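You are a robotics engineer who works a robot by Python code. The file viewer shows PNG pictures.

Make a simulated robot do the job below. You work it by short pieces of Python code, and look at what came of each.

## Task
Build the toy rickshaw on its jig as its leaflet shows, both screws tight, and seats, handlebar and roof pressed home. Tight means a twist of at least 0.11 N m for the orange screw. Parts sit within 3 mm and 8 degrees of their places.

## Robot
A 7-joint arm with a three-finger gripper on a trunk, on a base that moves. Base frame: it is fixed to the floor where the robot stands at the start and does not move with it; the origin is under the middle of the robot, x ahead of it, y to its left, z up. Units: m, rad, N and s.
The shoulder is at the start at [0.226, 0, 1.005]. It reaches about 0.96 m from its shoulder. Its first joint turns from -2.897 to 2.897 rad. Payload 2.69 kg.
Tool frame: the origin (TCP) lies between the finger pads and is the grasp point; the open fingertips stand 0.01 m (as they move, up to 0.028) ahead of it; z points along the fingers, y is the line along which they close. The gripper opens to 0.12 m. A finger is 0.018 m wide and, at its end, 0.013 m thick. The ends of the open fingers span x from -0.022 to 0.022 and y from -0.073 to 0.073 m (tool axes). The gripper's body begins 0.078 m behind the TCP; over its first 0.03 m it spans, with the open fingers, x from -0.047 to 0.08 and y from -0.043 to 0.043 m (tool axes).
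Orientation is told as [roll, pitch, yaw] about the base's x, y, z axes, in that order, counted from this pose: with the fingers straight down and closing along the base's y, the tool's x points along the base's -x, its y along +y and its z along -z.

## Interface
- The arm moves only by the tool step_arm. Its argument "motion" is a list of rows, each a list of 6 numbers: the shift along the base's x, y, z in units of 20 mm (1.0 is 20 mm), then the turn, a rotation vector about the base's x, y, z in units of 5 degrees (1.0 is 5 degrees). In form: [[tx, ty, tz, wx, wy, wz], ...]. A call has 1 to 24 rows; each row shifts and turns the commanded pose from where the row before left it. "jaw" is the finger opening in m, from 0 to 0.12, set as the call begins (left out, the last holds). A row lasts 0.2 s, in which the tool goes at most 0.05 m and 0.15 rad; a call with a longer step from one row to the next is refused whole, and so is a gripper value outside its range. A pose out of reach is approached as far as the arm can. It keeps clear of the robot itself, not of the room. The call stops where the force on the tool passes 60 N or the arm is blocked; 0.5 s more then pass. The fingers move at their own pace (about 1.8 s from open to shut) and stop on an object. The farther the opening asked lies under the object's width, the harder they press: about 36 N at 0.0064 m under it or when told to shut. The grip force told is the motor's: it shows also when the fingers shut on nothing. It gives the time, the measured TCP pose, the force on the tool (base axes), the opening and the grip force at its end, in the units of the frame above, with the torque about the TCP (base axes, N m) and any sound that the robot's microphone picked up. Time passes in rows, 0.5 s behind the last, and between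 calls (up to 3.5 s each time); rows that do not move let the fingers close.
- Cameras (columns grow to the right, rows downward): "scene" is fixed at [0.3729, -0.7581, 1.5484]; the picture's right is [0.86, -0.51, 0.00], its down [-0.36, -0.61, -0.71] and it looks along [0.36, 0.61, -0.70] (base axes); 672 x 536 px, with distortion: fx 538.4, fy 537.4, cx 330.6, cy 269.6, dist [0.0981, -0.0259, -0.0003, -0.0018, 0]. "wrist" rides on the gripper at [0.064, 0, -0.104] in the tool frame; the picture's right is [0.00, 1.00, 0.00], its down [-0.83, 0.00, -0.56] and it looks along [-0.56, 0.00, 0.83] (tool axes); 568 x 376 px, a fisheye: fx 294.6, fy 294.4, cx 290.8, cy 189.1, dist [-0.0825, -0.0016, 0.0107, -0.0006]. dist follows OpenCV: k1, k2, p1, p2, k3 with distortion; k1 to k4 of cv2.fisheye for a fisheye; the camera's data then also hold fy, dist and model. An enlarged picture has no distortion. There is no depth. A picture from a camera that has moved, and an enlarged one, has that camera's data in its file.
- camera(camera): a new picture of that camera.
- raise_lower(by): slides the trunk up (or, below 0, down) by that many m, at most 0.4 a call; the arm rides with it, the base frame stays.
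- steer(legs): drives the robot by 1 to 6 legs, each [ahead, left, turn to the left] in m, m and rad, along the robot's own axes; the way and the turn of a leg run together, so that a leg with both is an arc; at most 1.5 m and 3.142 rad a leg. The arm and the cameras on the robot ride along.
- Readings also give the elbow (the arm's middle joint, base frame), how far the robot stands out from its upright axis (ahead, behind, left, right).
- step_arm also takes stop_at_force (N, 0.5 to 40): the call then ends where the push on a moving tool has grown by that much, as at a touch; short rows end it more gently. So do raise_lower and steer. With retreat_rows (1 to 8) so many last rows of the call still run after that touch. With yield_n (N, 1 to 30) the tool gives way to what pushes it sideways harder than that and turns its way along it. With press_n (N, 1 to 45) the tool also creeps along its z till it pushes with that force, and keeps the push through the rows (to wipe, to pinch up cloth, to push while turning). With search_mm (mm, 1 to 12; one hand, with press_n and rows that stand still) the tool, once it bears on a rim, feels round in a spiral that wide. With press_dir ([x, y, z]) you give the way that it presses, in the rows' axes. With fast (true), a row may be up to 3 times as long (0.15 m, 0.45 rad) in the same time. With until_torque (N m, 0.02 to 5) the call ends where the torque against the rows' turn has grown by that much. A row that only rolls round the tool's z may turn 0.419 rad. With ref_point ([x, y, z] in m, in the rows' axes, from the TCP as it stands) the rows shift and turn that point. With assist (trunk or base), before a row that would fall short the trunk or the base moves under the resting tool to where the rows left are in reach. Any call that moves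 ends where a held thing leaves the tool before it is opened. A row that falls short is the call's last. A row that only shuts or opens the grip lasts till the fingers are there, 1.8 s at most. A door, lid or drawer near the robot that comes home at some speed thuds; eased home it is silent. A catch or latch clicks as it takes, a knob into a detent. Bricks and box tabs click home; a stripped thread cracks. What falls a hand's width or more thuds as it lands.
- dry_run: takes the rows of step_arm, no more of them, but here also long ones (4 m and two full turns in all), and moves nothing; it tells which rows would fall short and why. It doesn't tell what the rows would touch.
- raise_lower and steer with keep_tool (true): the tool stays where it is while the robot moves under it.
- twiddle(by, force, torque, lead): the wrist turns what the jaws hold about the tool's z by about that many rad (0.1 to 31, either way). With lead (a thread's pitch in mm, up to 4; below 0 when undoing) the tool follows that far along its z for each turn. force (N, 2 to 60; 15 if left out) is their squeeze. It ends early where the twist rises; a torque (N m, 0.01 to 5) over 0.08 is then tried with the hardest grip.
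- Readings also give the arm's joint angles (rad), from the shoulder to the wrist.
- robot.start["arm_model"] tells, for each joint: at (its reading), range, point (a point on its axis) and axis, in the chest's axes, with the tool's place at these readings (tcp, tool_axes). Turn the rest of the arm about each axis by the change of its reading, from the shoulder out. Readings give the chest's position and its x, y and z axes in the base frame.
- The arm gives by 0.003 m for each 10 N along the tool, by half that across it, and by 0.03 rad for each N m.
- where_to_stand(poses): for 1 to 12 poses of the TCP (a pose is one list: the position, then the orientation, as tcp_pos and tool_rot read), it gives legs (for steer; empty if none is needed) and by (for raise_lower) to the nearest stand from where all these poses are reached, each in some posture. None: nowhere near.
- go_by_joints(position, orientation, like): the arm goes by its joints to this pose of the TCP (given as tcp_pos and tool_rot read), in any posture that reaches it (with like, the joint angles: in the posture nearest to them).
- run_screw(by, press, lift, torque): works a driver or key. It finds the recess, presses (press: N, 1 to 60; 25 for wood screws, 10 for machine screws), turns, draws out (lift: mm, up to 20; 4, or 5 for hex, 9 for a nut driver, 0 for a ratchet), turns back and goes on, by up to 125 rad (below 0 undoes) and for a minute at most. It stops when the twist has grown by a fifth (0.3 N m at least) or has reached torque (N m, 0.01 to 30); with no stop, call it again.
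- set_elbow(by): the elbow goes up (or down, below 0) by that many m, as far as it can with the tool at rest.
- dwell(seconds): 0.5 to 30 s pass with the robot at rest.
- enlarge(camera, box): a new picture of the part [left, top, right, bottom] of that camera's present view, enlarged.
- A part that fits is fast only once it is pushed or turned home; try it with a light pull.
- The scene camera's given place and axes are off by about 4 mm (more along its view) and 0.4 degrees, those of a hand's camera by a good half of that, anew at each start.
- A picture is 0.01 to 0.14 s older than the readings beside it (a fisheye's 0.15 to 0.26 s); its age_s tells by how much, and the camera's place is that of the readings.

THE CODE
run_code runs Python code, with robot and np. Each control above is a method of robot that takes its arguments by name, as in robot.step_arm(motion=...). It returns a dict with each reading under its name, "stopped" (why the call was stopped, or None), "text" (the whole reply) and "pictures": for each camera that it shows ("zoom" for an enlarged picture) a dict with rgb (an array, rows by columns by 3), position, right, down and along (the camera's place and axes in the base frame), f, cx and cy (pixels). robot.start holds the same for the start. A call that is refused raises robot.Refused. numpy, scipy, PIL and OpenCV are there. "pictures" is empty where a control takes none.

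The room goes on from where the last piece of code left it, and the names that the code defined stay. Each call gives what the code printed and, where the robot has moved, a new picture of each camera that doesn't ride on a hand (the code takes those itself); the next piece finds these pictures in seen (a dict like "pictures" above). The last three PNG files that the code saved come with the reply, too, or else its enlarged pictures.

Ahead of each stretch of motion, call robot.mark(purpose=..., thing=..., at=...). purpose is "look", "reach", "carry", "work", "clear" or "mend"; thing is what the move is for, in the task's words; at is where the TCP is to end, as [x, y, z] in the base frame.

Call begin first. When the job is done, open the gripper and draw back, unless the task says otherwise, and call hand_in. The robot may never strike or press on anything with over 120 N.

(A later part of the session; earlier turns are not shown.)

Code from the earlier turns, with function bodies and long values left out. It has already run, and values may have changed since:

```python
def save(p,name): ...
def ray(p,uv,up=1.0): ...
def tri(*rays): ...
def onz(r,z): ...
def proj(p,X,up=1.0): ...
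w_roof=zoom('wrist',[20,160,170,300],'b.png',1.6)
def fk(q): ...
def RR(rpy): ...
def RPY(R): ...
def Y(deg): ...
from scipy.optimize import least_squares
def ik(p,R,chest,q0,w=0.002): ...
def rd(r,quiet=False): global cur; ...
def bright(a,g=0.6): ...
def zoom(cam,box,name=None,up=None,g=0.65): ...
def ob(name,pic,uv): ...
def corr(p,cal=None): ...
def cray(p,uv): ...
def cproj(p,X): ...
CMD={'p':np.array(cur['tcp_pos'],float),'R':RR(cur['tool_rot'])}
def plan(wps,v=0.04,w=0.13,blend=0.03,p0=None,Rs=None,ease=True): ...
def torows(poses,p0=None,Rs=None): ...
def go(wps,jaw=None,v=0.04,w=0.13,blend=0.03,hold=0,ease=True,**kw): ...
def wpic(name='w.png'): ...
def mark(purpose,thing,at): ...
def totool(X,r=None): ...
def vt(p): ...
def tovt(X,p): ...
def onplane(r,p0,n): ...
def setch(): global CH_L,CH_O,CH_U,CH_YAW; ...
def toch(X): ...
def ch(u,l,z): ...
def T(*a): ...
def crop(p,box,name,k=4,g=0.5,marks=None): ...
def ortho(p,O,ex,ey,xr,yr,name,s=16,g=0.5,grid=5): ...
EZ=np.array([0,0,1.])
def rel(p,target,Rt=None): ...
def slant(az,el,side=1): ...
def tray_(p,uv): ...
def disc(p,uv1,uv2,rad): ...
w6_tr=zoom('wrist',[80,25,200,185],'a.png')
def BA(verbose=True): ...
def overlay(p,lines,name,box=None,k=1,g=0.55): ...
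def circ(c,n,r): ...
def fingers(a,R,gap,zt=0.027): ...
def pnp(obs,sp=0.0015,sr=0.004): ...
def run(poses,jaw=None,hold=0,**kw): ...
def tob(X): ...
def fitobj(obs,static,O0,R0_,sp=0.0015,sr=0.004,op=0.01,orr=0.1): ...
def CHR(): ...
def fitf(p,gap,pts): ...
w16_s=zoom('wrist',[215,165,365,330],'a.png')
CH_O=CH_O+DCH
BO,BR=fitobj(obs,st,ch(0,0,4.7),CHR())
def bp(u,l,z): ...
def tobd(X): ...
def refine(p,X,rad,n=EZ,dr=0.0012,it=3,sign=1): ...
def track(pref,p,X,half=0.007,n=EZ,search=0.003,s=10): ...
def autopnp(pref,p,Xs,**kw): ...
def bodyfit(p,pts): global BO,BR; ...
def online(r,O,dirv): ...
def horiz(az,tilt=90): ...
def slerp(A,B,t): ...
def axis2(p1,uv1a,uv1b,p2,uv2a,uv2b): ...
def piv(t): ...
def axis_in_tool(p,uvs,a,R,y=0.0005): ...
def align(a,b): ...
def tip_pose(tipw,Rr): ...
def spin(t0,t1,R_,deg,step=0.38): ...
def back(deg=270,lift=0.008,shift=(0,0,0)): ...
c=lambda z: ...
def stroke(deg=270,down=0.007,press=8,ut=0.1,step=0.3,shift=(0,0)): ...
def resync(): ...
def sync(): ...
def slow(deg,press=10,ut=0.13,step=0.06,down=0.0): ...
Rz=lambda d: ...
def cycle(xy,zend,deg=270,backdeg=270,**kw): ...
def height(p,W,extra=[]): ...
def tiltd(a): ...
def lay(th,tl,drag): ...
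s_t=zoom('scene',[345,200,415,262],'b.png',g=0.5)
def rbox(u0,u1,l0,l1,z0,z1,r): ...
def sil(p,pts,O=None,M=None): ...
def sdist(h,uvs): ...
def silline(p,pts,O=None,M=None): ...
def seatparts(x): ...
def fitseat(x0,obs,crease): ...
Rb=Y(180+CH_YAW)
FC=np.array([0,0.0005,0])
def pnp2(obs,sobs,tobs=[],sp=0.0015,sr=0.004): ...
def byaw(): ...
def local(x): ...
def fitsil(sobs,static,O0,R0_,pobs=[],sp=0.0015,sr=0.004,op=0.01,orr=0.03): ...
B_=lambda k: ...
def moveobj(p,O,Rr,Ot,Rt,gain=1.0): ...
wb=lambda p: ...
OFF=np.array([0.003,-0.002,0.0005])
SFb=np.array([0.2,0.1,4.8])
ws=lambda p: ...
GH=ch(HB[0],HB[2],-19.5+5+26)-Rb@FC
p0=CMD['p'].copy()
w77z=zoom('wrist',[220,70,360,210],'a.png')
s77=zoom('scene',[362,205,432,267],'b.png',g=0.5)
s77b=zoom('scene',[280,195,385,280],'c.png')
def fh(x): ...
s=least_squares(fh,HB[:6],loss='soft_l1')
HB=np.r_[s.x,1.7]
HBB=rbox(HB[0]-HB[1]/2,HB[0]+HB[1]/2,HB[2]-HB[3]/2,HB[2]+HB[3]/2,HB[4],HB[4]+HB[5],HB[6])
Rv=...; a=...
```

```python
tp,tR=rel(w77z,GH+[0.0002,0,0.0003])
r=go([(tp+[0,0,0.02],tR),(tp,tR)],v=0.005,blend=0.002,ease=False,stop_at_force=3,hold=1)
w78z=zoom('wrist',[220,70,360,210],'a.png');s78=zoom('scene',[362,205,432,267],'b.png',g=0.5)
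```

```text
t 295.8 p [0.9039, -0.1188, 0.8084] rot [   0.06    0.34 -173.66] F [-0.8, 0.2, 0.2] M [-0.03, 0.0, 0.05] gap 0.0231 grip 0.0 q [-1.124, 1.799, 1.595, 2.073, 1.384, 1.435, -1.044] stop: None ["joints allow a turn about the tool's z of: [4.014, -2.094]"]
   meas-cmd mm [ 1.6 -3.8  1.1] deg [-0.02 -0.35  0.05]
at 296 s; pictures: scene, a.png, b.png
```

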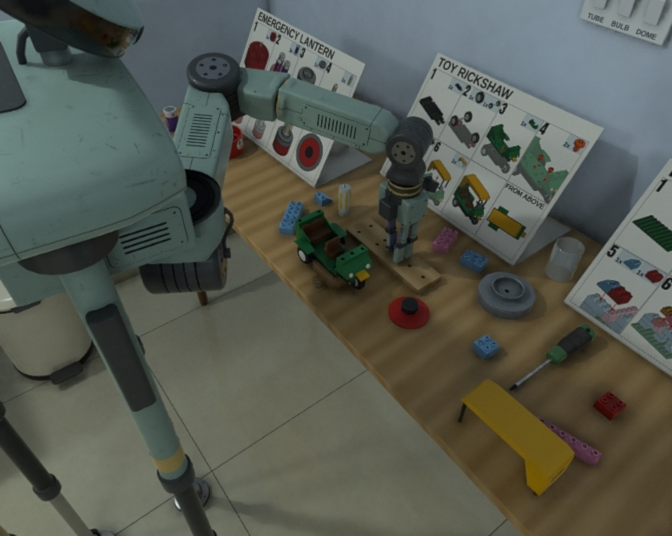

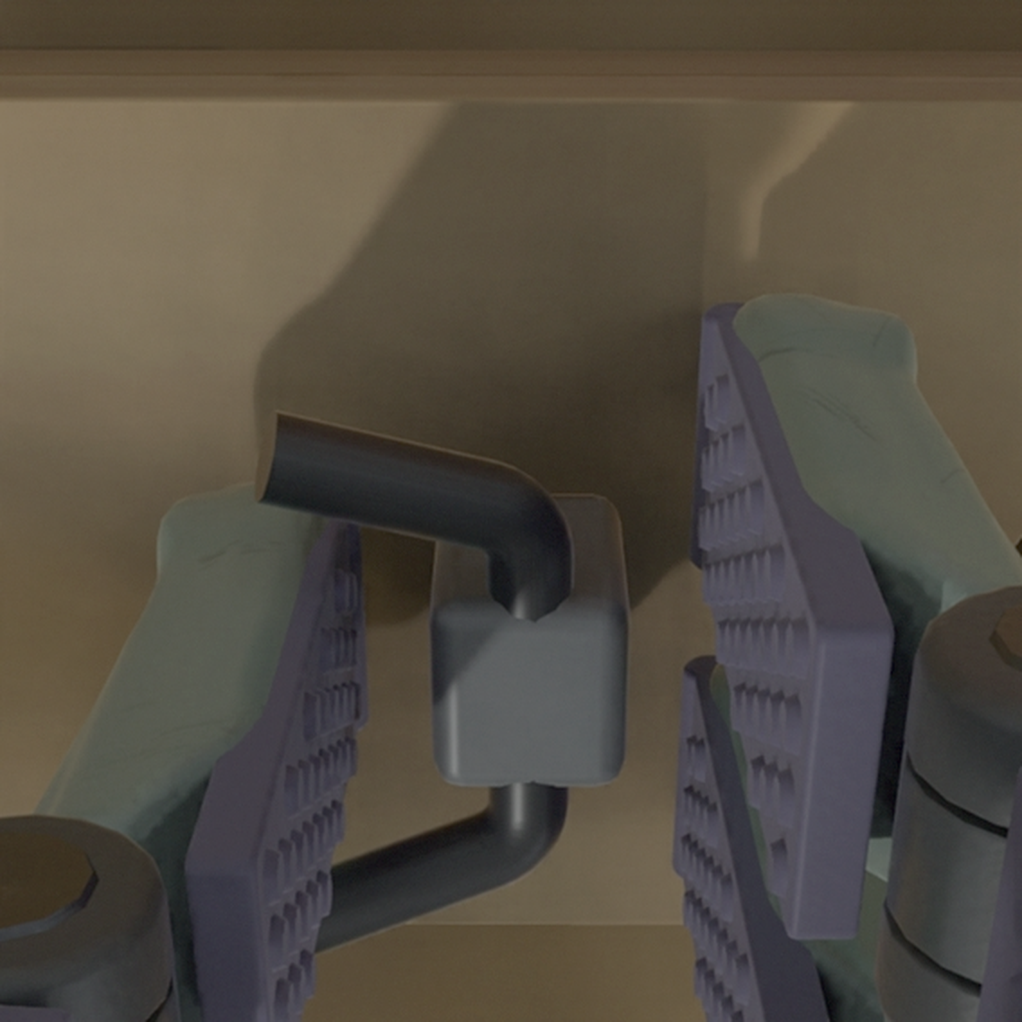

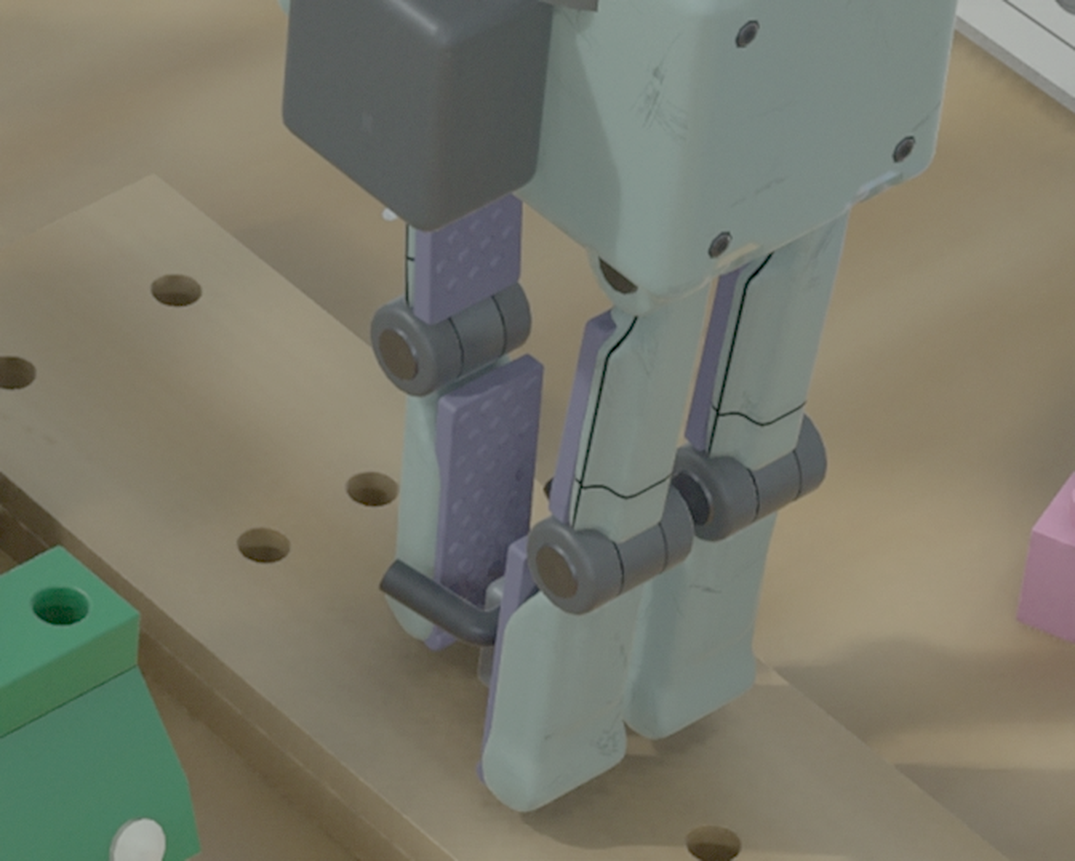

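```python
HB[1]=13.0;HB[3]=14.0
HBB=rbox(HB[0]-HB[1]/2,HB[0]+HB[1]/2,HB[2]-HB[3]/2,HB[2]+HB[3]/2,HB[4],HB[4]+HB[5],HB[6])
a0,R0v=pnp2([],[(w77z,HBB,None,None,[(565,380),(430,500),(433,590),(601,500),(598,590),(570,624),(465,624)])],[(s77,(458,519),(-9,-11.7,25.8))])
KN1=(onplane(cray(s77,(420,214)),a0-R0v[:,0]*0.009,R0v[:,0])-a0)@R0v*1000;KN2=(onplane(cray(s77,(580,430)),a0-R0v[:,0]*0.022,R0v[:,0])-a0)@R0v*1000;print(KN1,KN2)
a,Rv=pnp2([],[(w78z,HBB,None,None,[(580,494),(431,630),(435,750),(628,630),(624,750),(590,785),(470,785)])],[(s78,(399,352),KN1),(s78,(557,569),KN2)])
print('block top centre in tool',np.round(tovt(ch(HB[0],HB[2],HB[4]+HB[5]),w78z)*1000,1),'bottom',np.round(tovt(ch(HB[0],HB[2],HB[4]),w78z)*1000,1))
```

```text
pnp [ 0.47 -0.09  1.29  0.44 -0.15  0.15] res [-0.5  0.8 -0.   0.9  0.2 -0.5 -0.3 -1.7 -0.4] tool [ 0.9048 -0.1186  0.8354] [   0.2     0.47 -173.79] vt-cmd [ 2.5 -3.5 28.1]
[ -9.     -24.8764 -23.9474] [-22.      24.3992 -23.8623]
pnp [ 0.12 -0.88  1.28  2.48 -1.78  1.15] res [-0.9 -1.2 -2.4 -1.8 -1.  -0.8 -0.1 -0.4 -1.2 -0.8 -1.1] tool [ 0.9039 -0.1177  0.8092] [   0.02    0.48 -173.62] vt-cmd [ 1.7 -2.7  2. ]
block top centre in tool [0.9 0.7 9.9] bottom [ 0.7  0.7 29.9]
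at 296 s; pictures: none, as the robot has not moved
```

```python
r=run([(CMD['p']+Rb[:,0]*0.0007,CMD['R'])],jaw=0.017)
r=run([(CMD['p'],CMD['R'])],jaw=0.007)
w79z=zoom('wrist',[220,70,360,210],'a.png');s79=zoom('scene',[362,205,432,267],'b.png',g=0.5)
```

```text
t 296.4 p [0.9039, -0.1189, 0.8084] rot [   0.06    0.34 -173.66] F [-0.1, 0.2, -0.2] M [-0.02, 0.01, -0.02] gap 0.0174 grip 0.1 q [-1.124, 1.799, 1.595, 2.073, 1.384, 1.435, -1.044] stop: None ["joints allow a turn about the tool's z of: [4.014, -2.094]"]
   meas-cmd mm [ 0.9 -4.   1.1] deg [-0.02 -0.35  0.05]
t 297.2 p [0.9045, -0.1162, 0.8081] rot [   0.17    0.34 -173.66] F [0.2, -1.7, -1.0] M [0.0, 0.01, 0.0] gap 0.0131 grip 25.6 q [-1.126, 1.799, 1.595, 2.072, 1.384, 1.435, -1.042] stop: None ['mean force: [0.03, -0.25, -0.09]', "joints allow a turn about the tool's z of: [4.014, -2.094]"]
   meas-cmd mm [ 1.5 -1.3  0.8] deg [-0.13 -0.36  0.05]
at 297 s; pictures: scene, a.png, b.png
```

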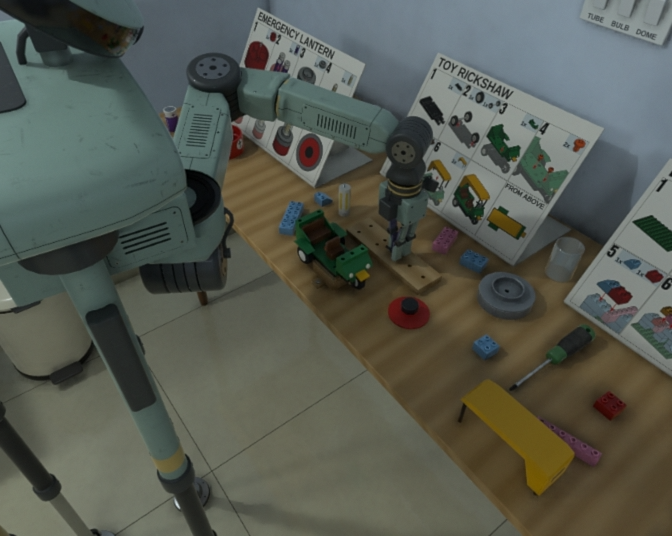

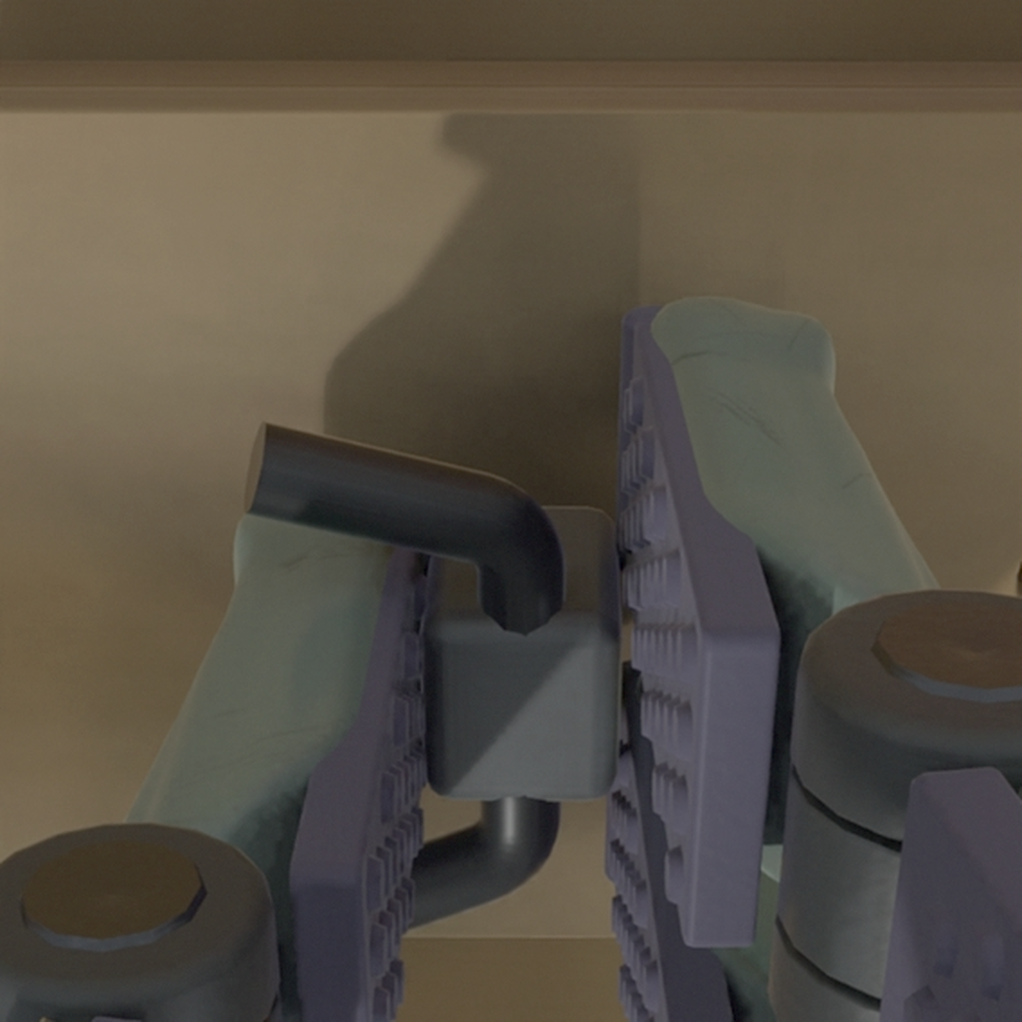

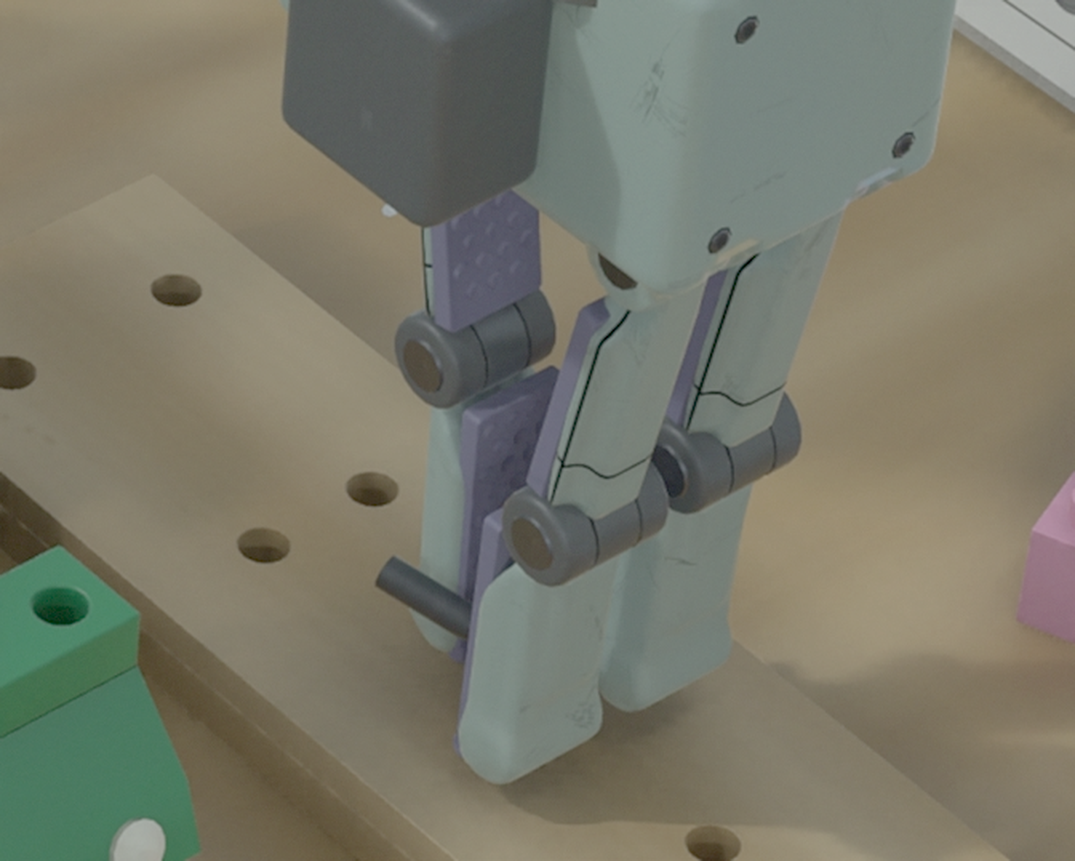

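```python
Rt=Y(180+byaw());HT=np.array([0.0,0.0003,0.0305]);print(byaw())
mark('carry','handlebar',B_('b_F2')-Rt@HT)
OFF=np.array([0.0025,-0.0025,0.0012])
hv=B_('b_F2')+[0,0,0.014]-Rt@HT-OFF;p0=CMD['p'].copy()
r=go([(p0+[0,0,0.016],None,0.007),(p0+[-0.012,0,0.092],None,0.03),(hv+[0.02,0,0.012],Rt,0.03),(hv,Rt,0.012)],blend=0.02,jaw=0.0,hold=2)
w80z=zoom('wrist',[210,50,370,210],'a.png');s80=zoom('scene',[325,215,415,292],'b.png',g=0.5)
```

```text
6.708641266883765
t 300.1 p [0.7856, -0.1276, 0.8929] rot [   0.11    0.23 -173.26] F [0.4, -0.3, -0.5] M [-0.05, 0.0, 0.03] gap 0.0131 grip 25.6 q [-1.363, 1.901, 1.276, 2.388, 1.14, 1.518, -1.182] stop: None ['mean force: [-0.32, -0.1, -0.18]', "joints allow a turn about the tool's z of: [4.363, -0.524]"]
   meas-cmd mm [ 2.1 -1.   2.3] deg [-0.09 -0.24  0.03]
at 300 s; pictures: scene, a.png, b.png
```

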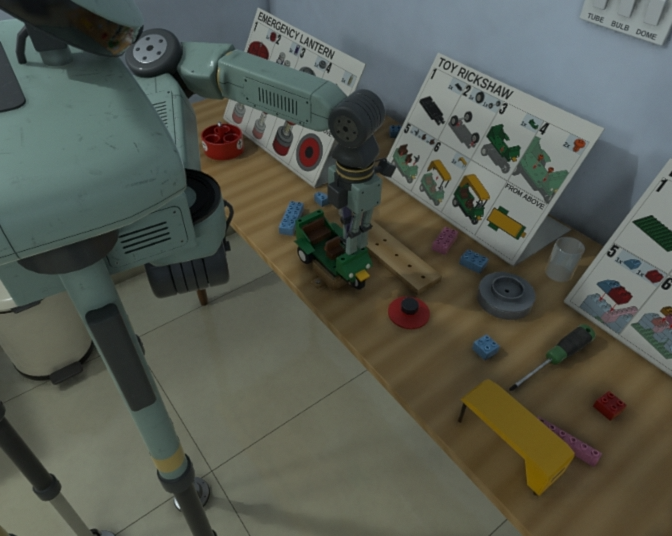

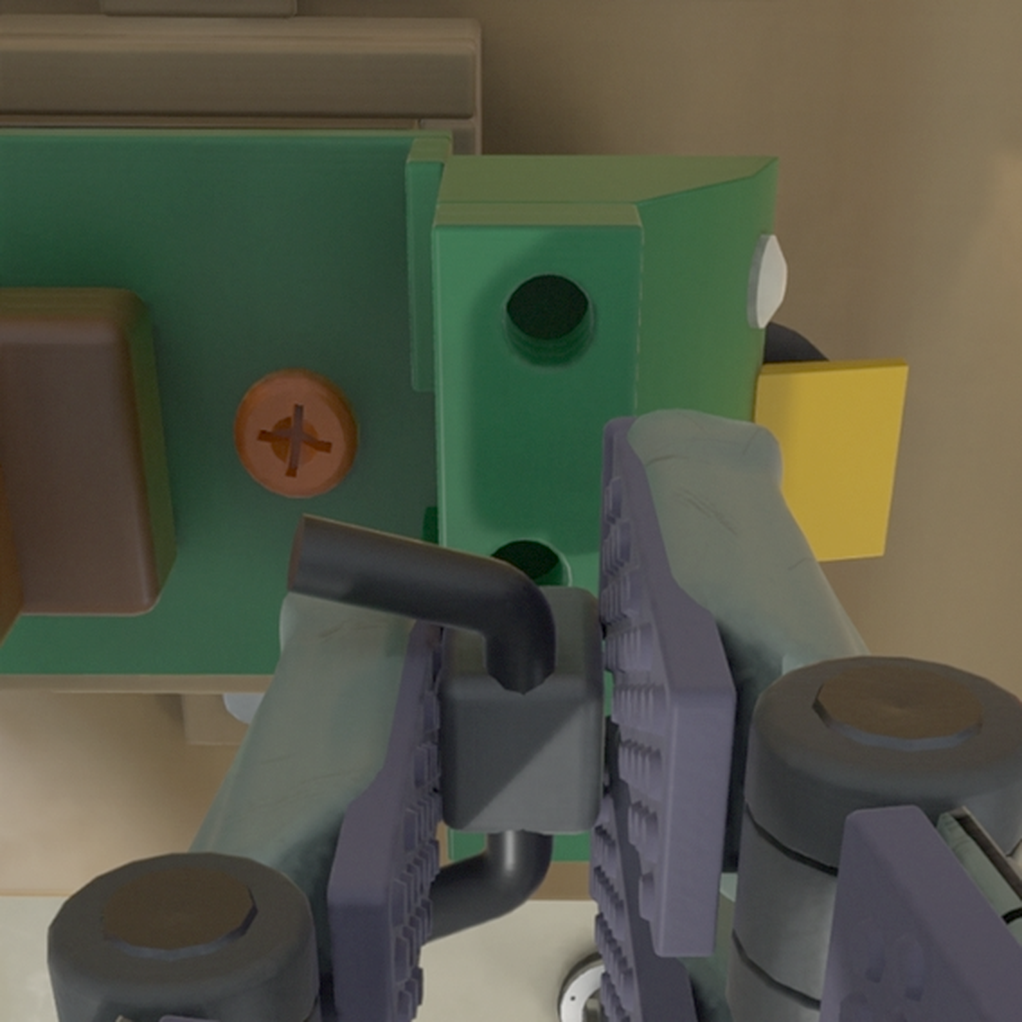

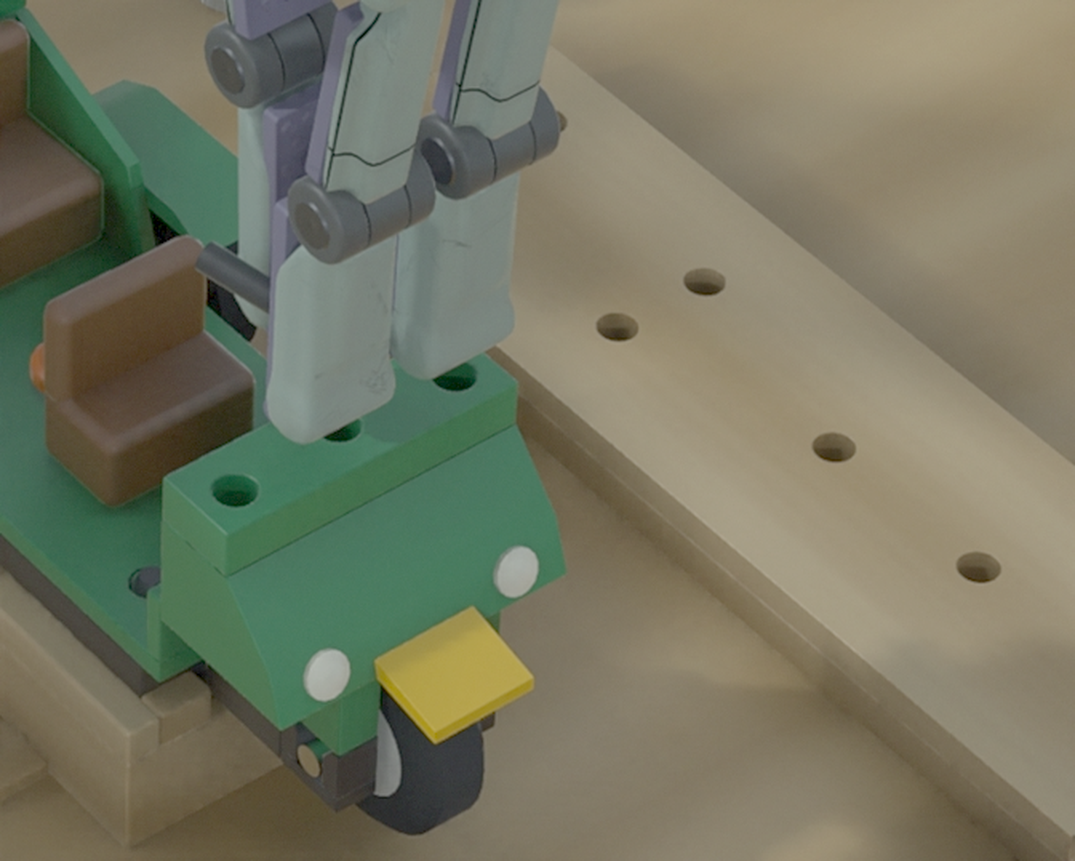

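```python
print('tray hole',toch(onz(cray(s80,(834,447)),0.7772)))
Lh=rbox(-HB[1]/2,HB[1]/2,-HB[3]/2,HB[3]/2,0,HB[5],HB[6])
g=cur['finger_gap']*1000
K1=KN1+[0,(23.1-g)/2,-0.3];K2=KN2+[0,-(23.1-g)/2,-0.3]
a,Rv=pnp2([(w80z,(548,320),B_('b_F3')),(w80z,(294.5,441),bp(*SFb)),(w80z,(526.5,578),B_('b_F2'))],[],[(s80,(226,68),K1),(s80,(311,221),K2)])
print('tool in body',tobd(a))
Oh,Rh=fitsil([(w80z,Lh,[(570,588),(441,700),(444,800),(604,700),(600,800),(570,832),(470,832)])],[(w80z,(548,320),B_('b_F3')),(w80z,(294.5,441),bp(*SFb)),(w80z,(526.5,578),B_('b_F2'))],a+Rv@[0,0.0003,0.030],BR,op=[0.005,0.005,0.0004],orr=0.012)
a,Rv=vt(w80z);print('tool',tobd(a),'hb in tool',(Oh-a)@Rv*1000)
```

```text
tray hole [ 29.6 120.1 -19.9]
pnp [-0.62 -0.53  1.37 -5.29  0.69 -3.04] res [ 1.2  0.7 -0.3  0.6 -0.4 -1.8  0.7 -0.4  1.   1.7] tool [ 0.7856 -0.1285  0.8935] [   0.44    0.26 -173.52] vt-cmd [ 2.1 -1.9  2.9]
tool in body [26.  -0.3 91.2]
stop [-0.41 -0.82  1.88 -2.97  0.89 -1.36] res [ 0.  -1.6 -1.7 -1.4 -2.  -0.   0.   0.7  1.4  0.5  0.2 -1.2 -2.1]
obj [ 0.785  -0.1291  0.863 ] body [26.6 -1.  60.7] rot(u,l,z) deg [ 0.03 -0.02 -0.04] sd [ 0.2  0.3  0.4 11.3 10.   8.3]
tool [26.2 -0.2 91.7] hb in tool [-1.0132  0.2163 30.9945]
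at 300 s; pictures: none, as the robot has not moved
```

```python
m1=moveobj(w80z,Oh,Rh,bp(27,-0.3,56),BR,0.0);m2=moveobj(w80z,Oh,Rh,bp(27,-0.3,46.5),BR,0.0)
r=go([m1,m2],v=0.003,blend=0.0005,ease=False,stop_at_force=5,hold=1)
w81z=zoom('wrist',[210,50,370,210],'a.png');s81=zoom('scene',[325,215,415,292],'b.png',g=0.5)
a,Rv=autopnp(w80z,w81z,[B_('b_F3'),bp(*SFb),bp(19,31.5,45),bp(36.7,31.5,45),bp(-15,17,16)])
print('hb by tool',tobd(a+Rv@[-0.0007,0.0002,0.031]))
```

```text
t 301.5 p [0.7872, -0.1297, 0.8784] rot [   0.17    0.4  -173.49] F [-1.0, -0.8, -0.3] M [0.02, 0.02, 0.0] gap 0.0131 grip 25.5 q [-1.354, 1.89, 1.318, 2.402, 1.178, 1.496, -1.19] stop: None ["joints allow a turn about the tool's z of: [4.363, -0.698]"]
   meas-cmd mm [ 3.  -2.8  2. ] deg [-0.12 -0.42 -0.2 ]
[544.  372.6] 0.79; [276.6 488.6] 0.87; [421.  276.9] 0.68; [642.7 276.1] 0.85; [ 94.9 360.8] 0.87; 
pnp [ 0.45 -0.47  2.49 -1.1  -1.63 -0.23] res [1.  0.4 1.7 0.7 0.1] tool [ 0.7862 -0.1292  0.8795] [   0.18    0.44 -173.46] vt-cmd [ 1.9 -2.3  3.1]
hb by tool [27.1 -0.3 46.2]
at 302 s; pictures: scene, a.png, b.png
```

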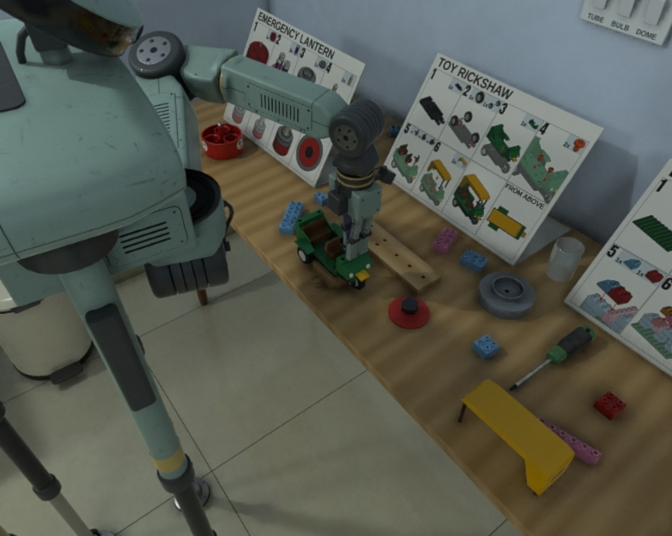

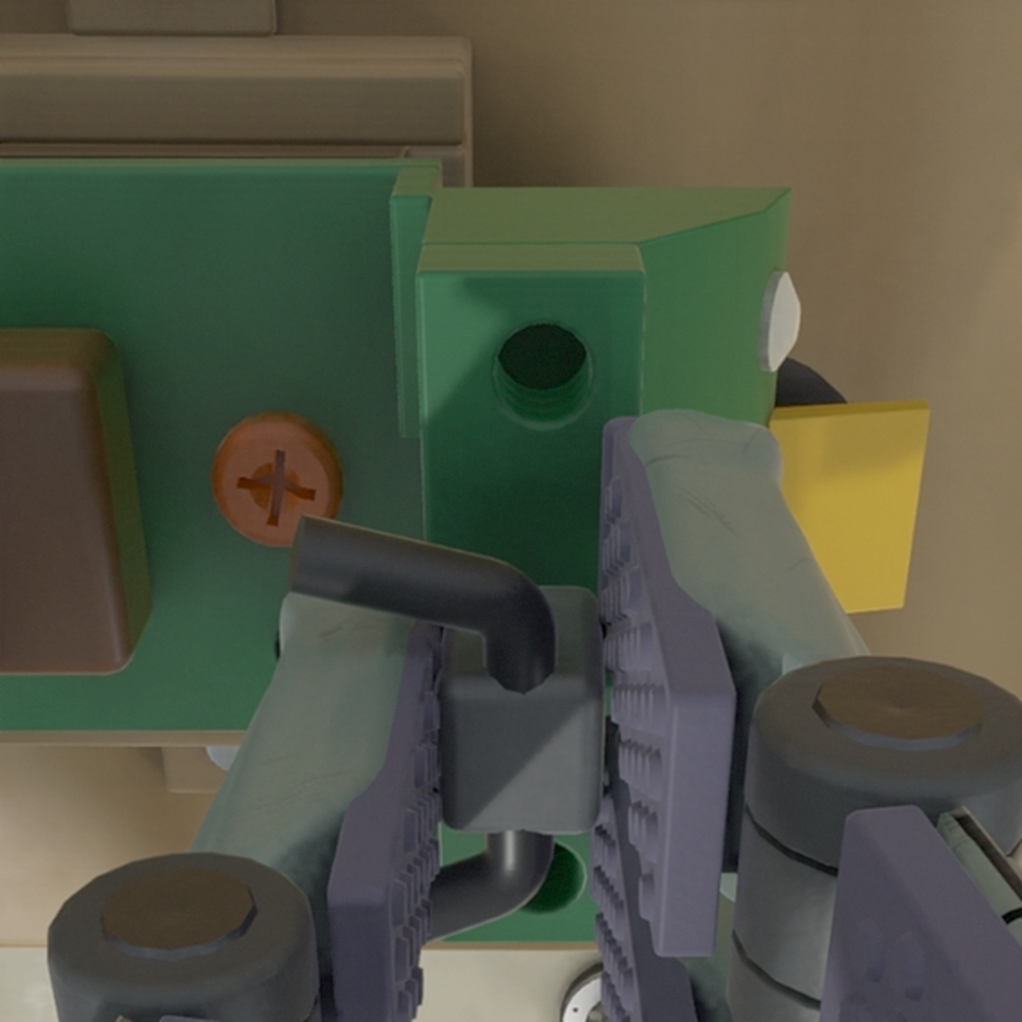

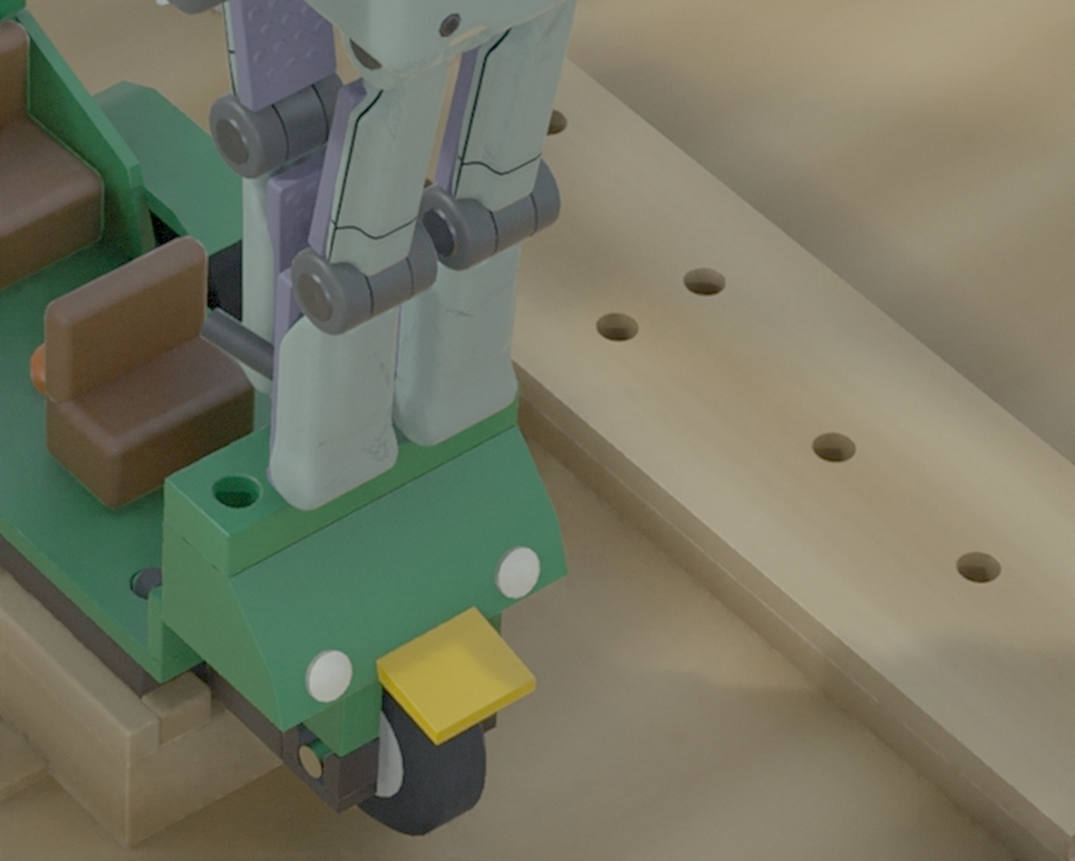

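```python
mark('work','handlebar',a-[0,0,0.0015])
zfree=CMD['p'][2]
r=run([(CMD['p']-[0,0,0.002],CMD['R'])],hold=5,press_n=15)
w82z=zoom('wrist',[210,50,370,210],'a.png');s82=zoom('scene',[280,195,385,295],'b.png',g=0.5)
```

```text
t 303.0 p [0.7853, -0.1294, 0.8762] rot [  -0.06    0.4  -173.38] F [-0.6, 1.0, 13.3] M [0.09, 0.0, -0.02] gap 0.0131 grip 25.3 q [-1.353, 1.89, 1.323, 2.405, 1.183, 1.492, -1.194] stop: None ['mean force: [-1.83, 0.95, 15.24]', "joints allow a turn about the tool's z of: [4.363, -0.698]", 'heard: snap']
   meas-cmd mm [ 1.1 -2.5  1.8] deg [ 0.1  -0.39 -0.09]
at 303 s; pictures: scene, a.png, b.png
```

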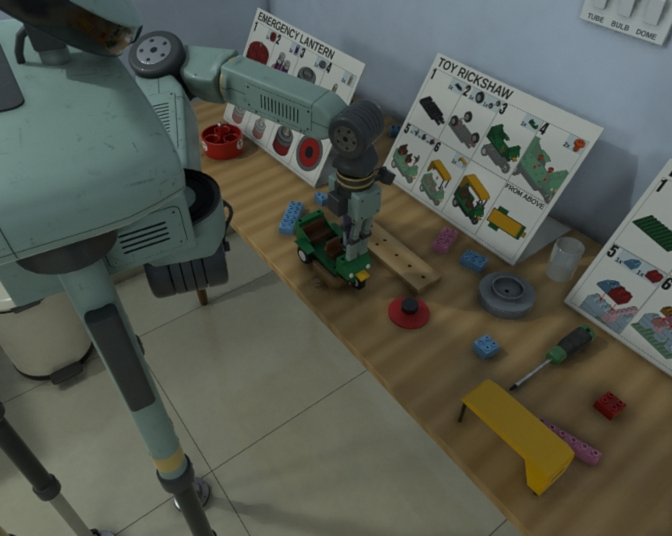

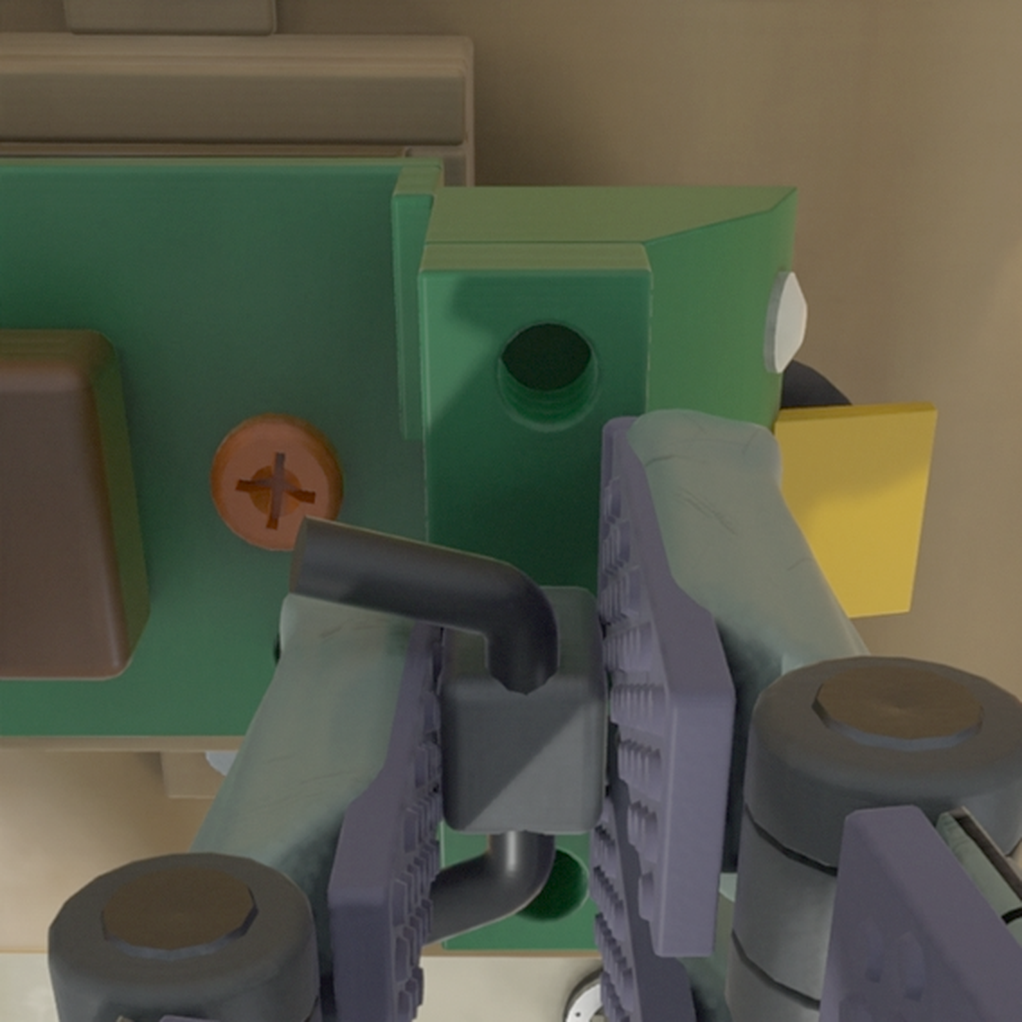

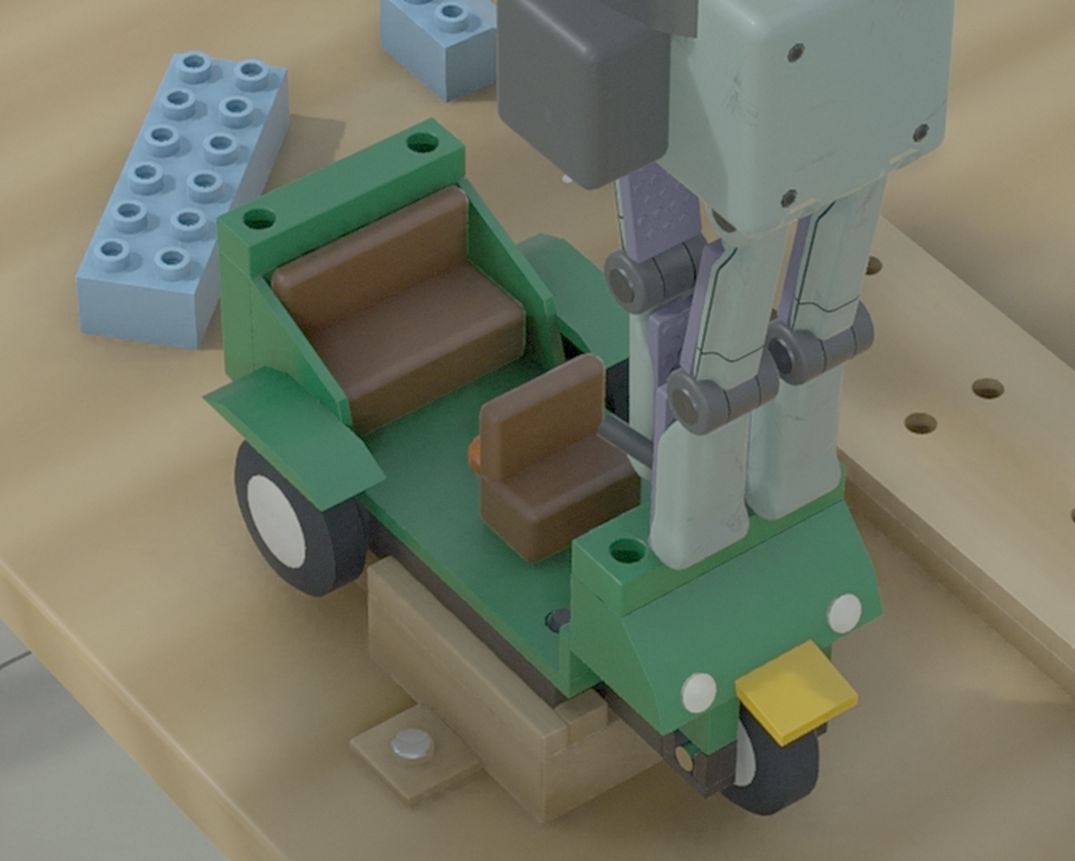

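```python
CMD['p'][2]=cur['tcp_pos'][2]-0.0073
p0=CMD['p'].copy()
r=run([(p0+[0,0,0.0045],CMD['R']),(p0+[0,0,0.0075],CMD['R'])],hold=2)
s83=zoom('scene',[280,195,385,295],'a.png',g=0.5)
s_r=zoom('scene',[445,370,595,505],'b.png',g=0.6)
overlay(w_roof,[],'c.png')
```

```text
t 303.9 p [0.7863, -0.1286, 0.8764] rot [   0.      0.06 -173.43] F [-1.5, 3.4, -3.1] M [0.04, 0.11, -0.03] gap 0.0131 grip 25.5 q [-1.353, 1.89, 1.321, 2.4, 1.175, 1.496, -1.189] stop: None ['mean force: [-1.97, 2.39, -3.75]', "joints allow a turn about the tool's z of: [4.363, -0.698]"]
   meas-cmd mm [ 2.1 -1.7  0. ] deg [ 0.01 -0.06 -0.14]
at 304 s; pictures: scene, a.png, b.png, c.png
```

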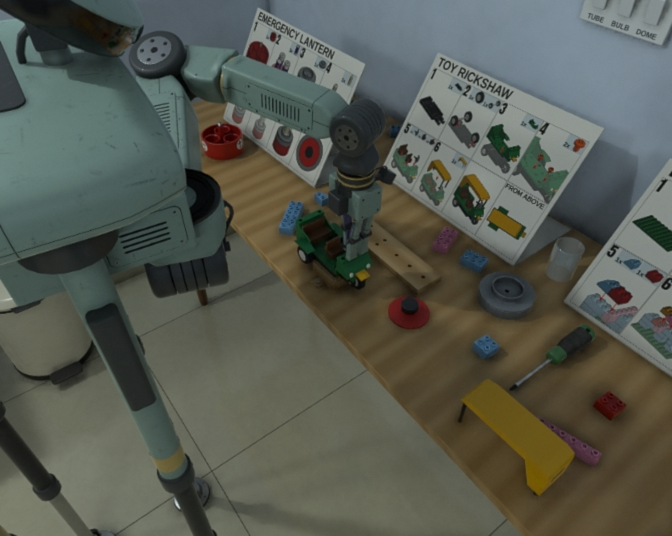

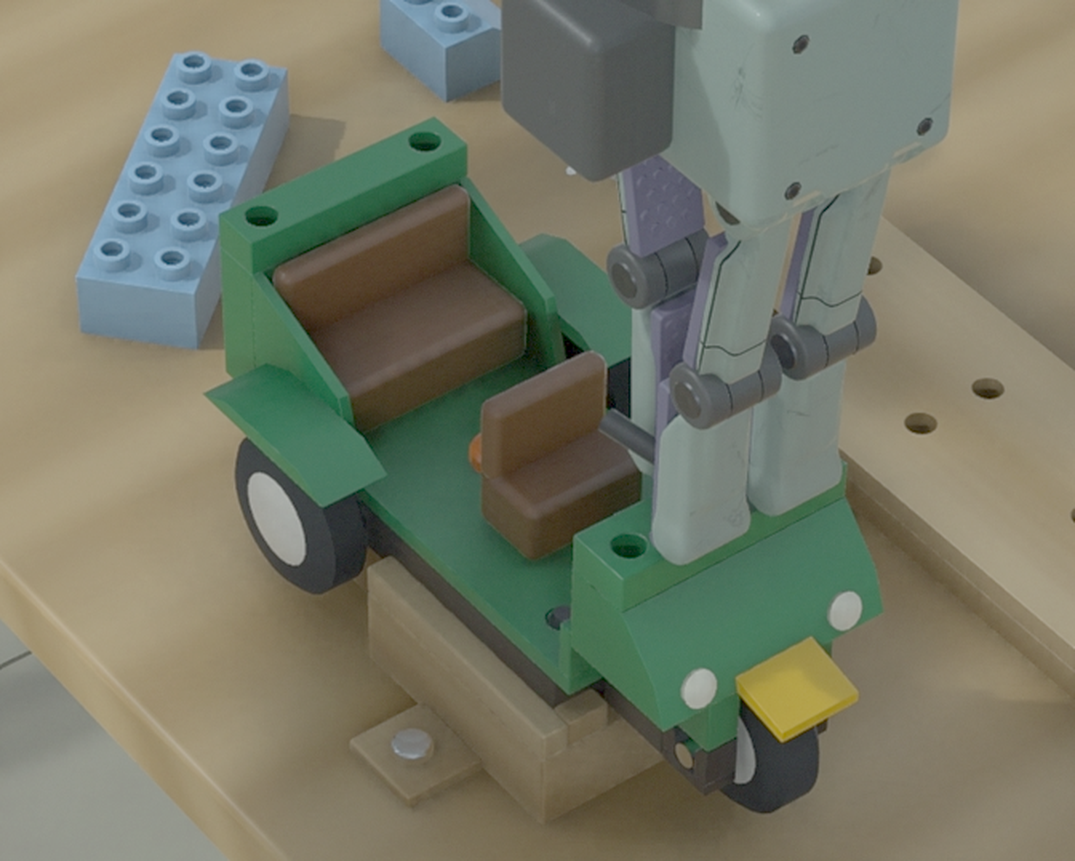

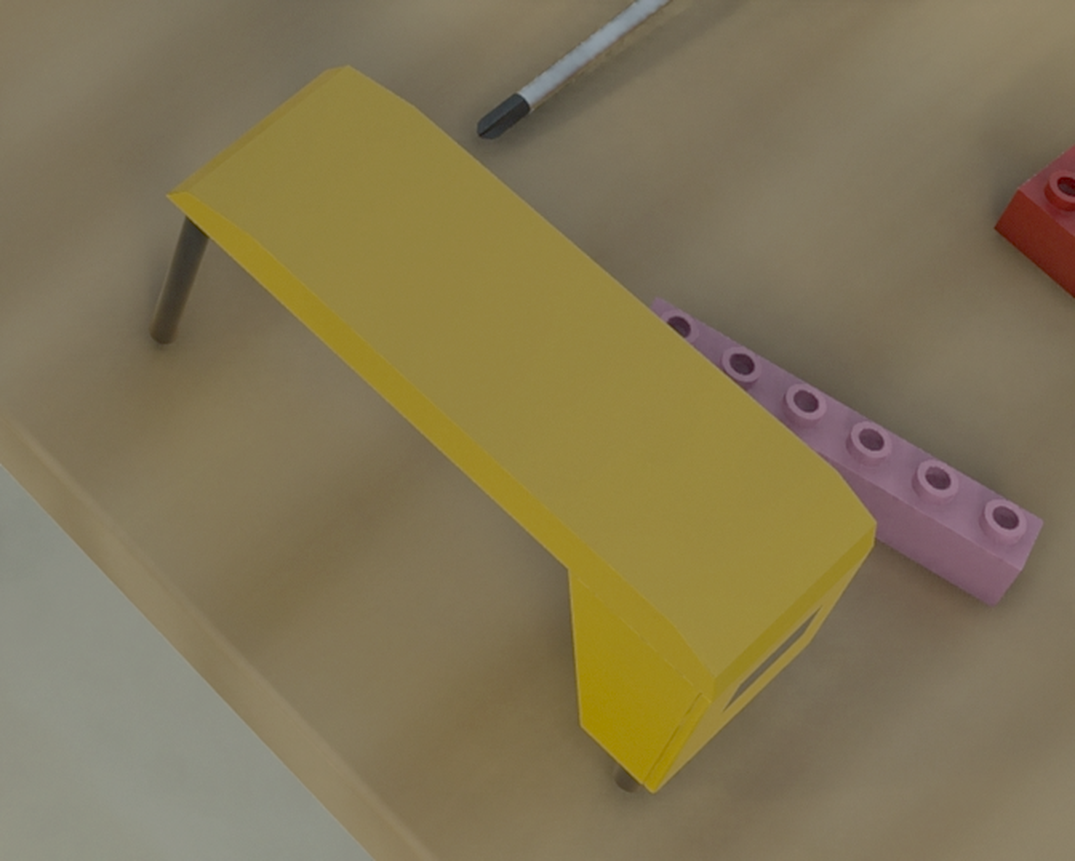

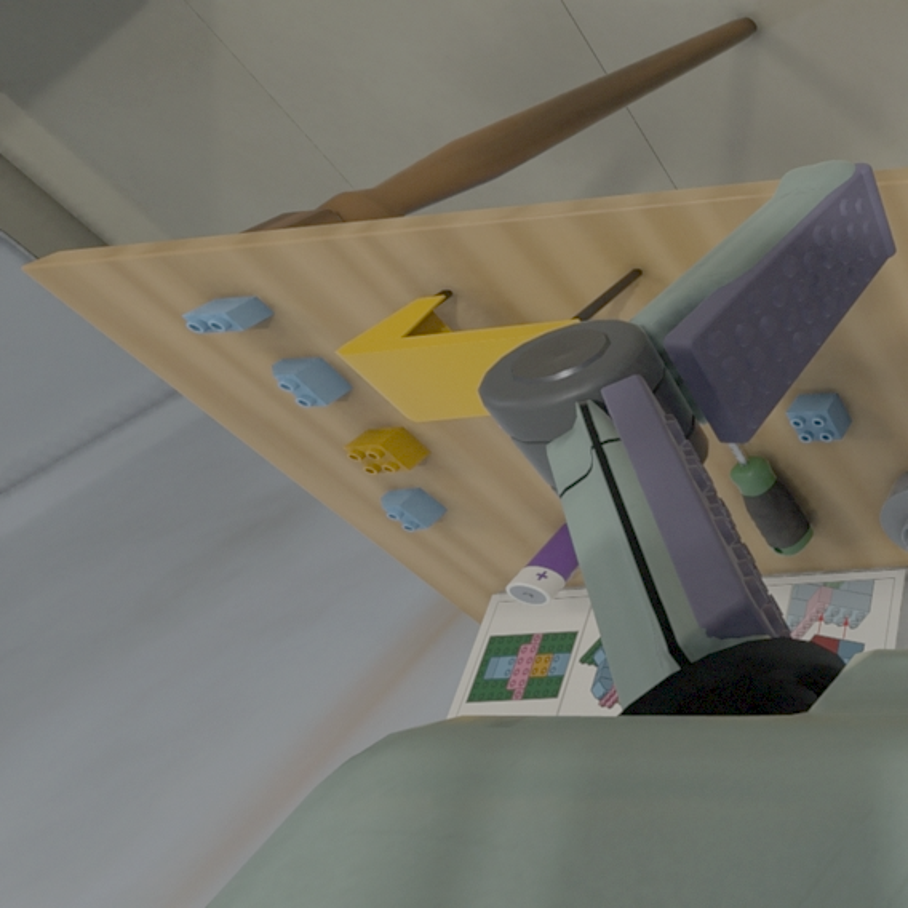

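```python
fF=onz(cray(s_r,(163,334)),0.762);fR=onz(cray(s_r,(627,783)),0.762);print(fF,fR,np.linalg.norm(fF-fR))
ru=(fF-fR)/np.linalg.norm(fF-fR);rl=np.cross(EZ,ru);RRm=np.stack([ru,rl,EZ],1);RO=(fF+fR)/2-rl*0.024;RO[2]=0.761
print(RO,np.rad2deg(np.arctan2(ru[1],ru[0])))
RP={}
for n,(u1,u2) in {'fb':((167,196),(331,69)),'ft':((187,192),(349,66)),'f2':((256,238),(412,104)),'rt':((716,677),(876,522)),'rb':((711,702),(874,545)),'wb':((654,793),(810,642))}.items():
    f=lambda x:np.r_[cproj(s_r,RO+RRm@x/1000)[0]-u1,cproj(s_r,RO+RRm@(x*[1,-1,1])/1000)[0]-u2]
    s=least_squares(f,np.array([0,29,60.]));RP[n]=s.x;print(n,np.round(s.x,1),np.round(s.fun,1))
for uv in [(568,571),(581,724),(400,417),(415,381),(672,620),(197,222)]:
    print(uv,np.round((onplane(cray(s_r,uv),RO+rl*RP['fb'][1]/1000,rl)-RO)@RRm*1000,1))
Rp=Y(np.rad2deg(np.arctan2(ru[1],ru[0])))
GR=RO+[0,0,0.078]
poses=[(CMD['p']+[0,0,0.04],CMD['R']),(GR+[0,0,0.04],Rp),(GR,Rp),(GR+[0,0,0.1],Rp),(np.array([0.79,-0.3,0.97]),Y(187)),(bp(-42,0,140),Y(276.7)),(bp(-42,0,115),Y(276.7))]
print(robot.dry_run(motion=torows(poses))['text'])
```

```text
[ 0.7765 -0.4761  0.762 ] [ 0.7941 -0.6176  0.762 ] 0.1425485053794092
[ 0.8091 -0.5439  0.761 ] 97.12729392796092
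fb [78.7 29.3 60.8] [-0.3 -0.4  0.3  0.4]
ft [74.4 28.8 67.6] [-0.3 -0.4  0.4  0.5]
f2 [55.2 28.5 73.3] [-2.7 -3.5  2.8  3.6]
rt [-75.7  28.5  69.5] [-0.9 -0.9  0.9  1. ]
rb [-77.7  29.1  61.4] [-0.5 -0.6  0.5  0.6]
wb [-77.8  28.6  14.6] [-0.4 -0.4  0.4  0.4]
(568, 571) [-40.2  29.3  60.9]
(581, 724) [-58.   29.3  15.4]
(400, 417) [ 6.9 29.3 59.8]
(415, 381) [ 7.  29.3 75.9]
(672, 620) [-63.2  29.3  75.7]
(197, 222) [69.2 29.3 61.4]
every row is in reach
at 304 s; pictures: scene
```

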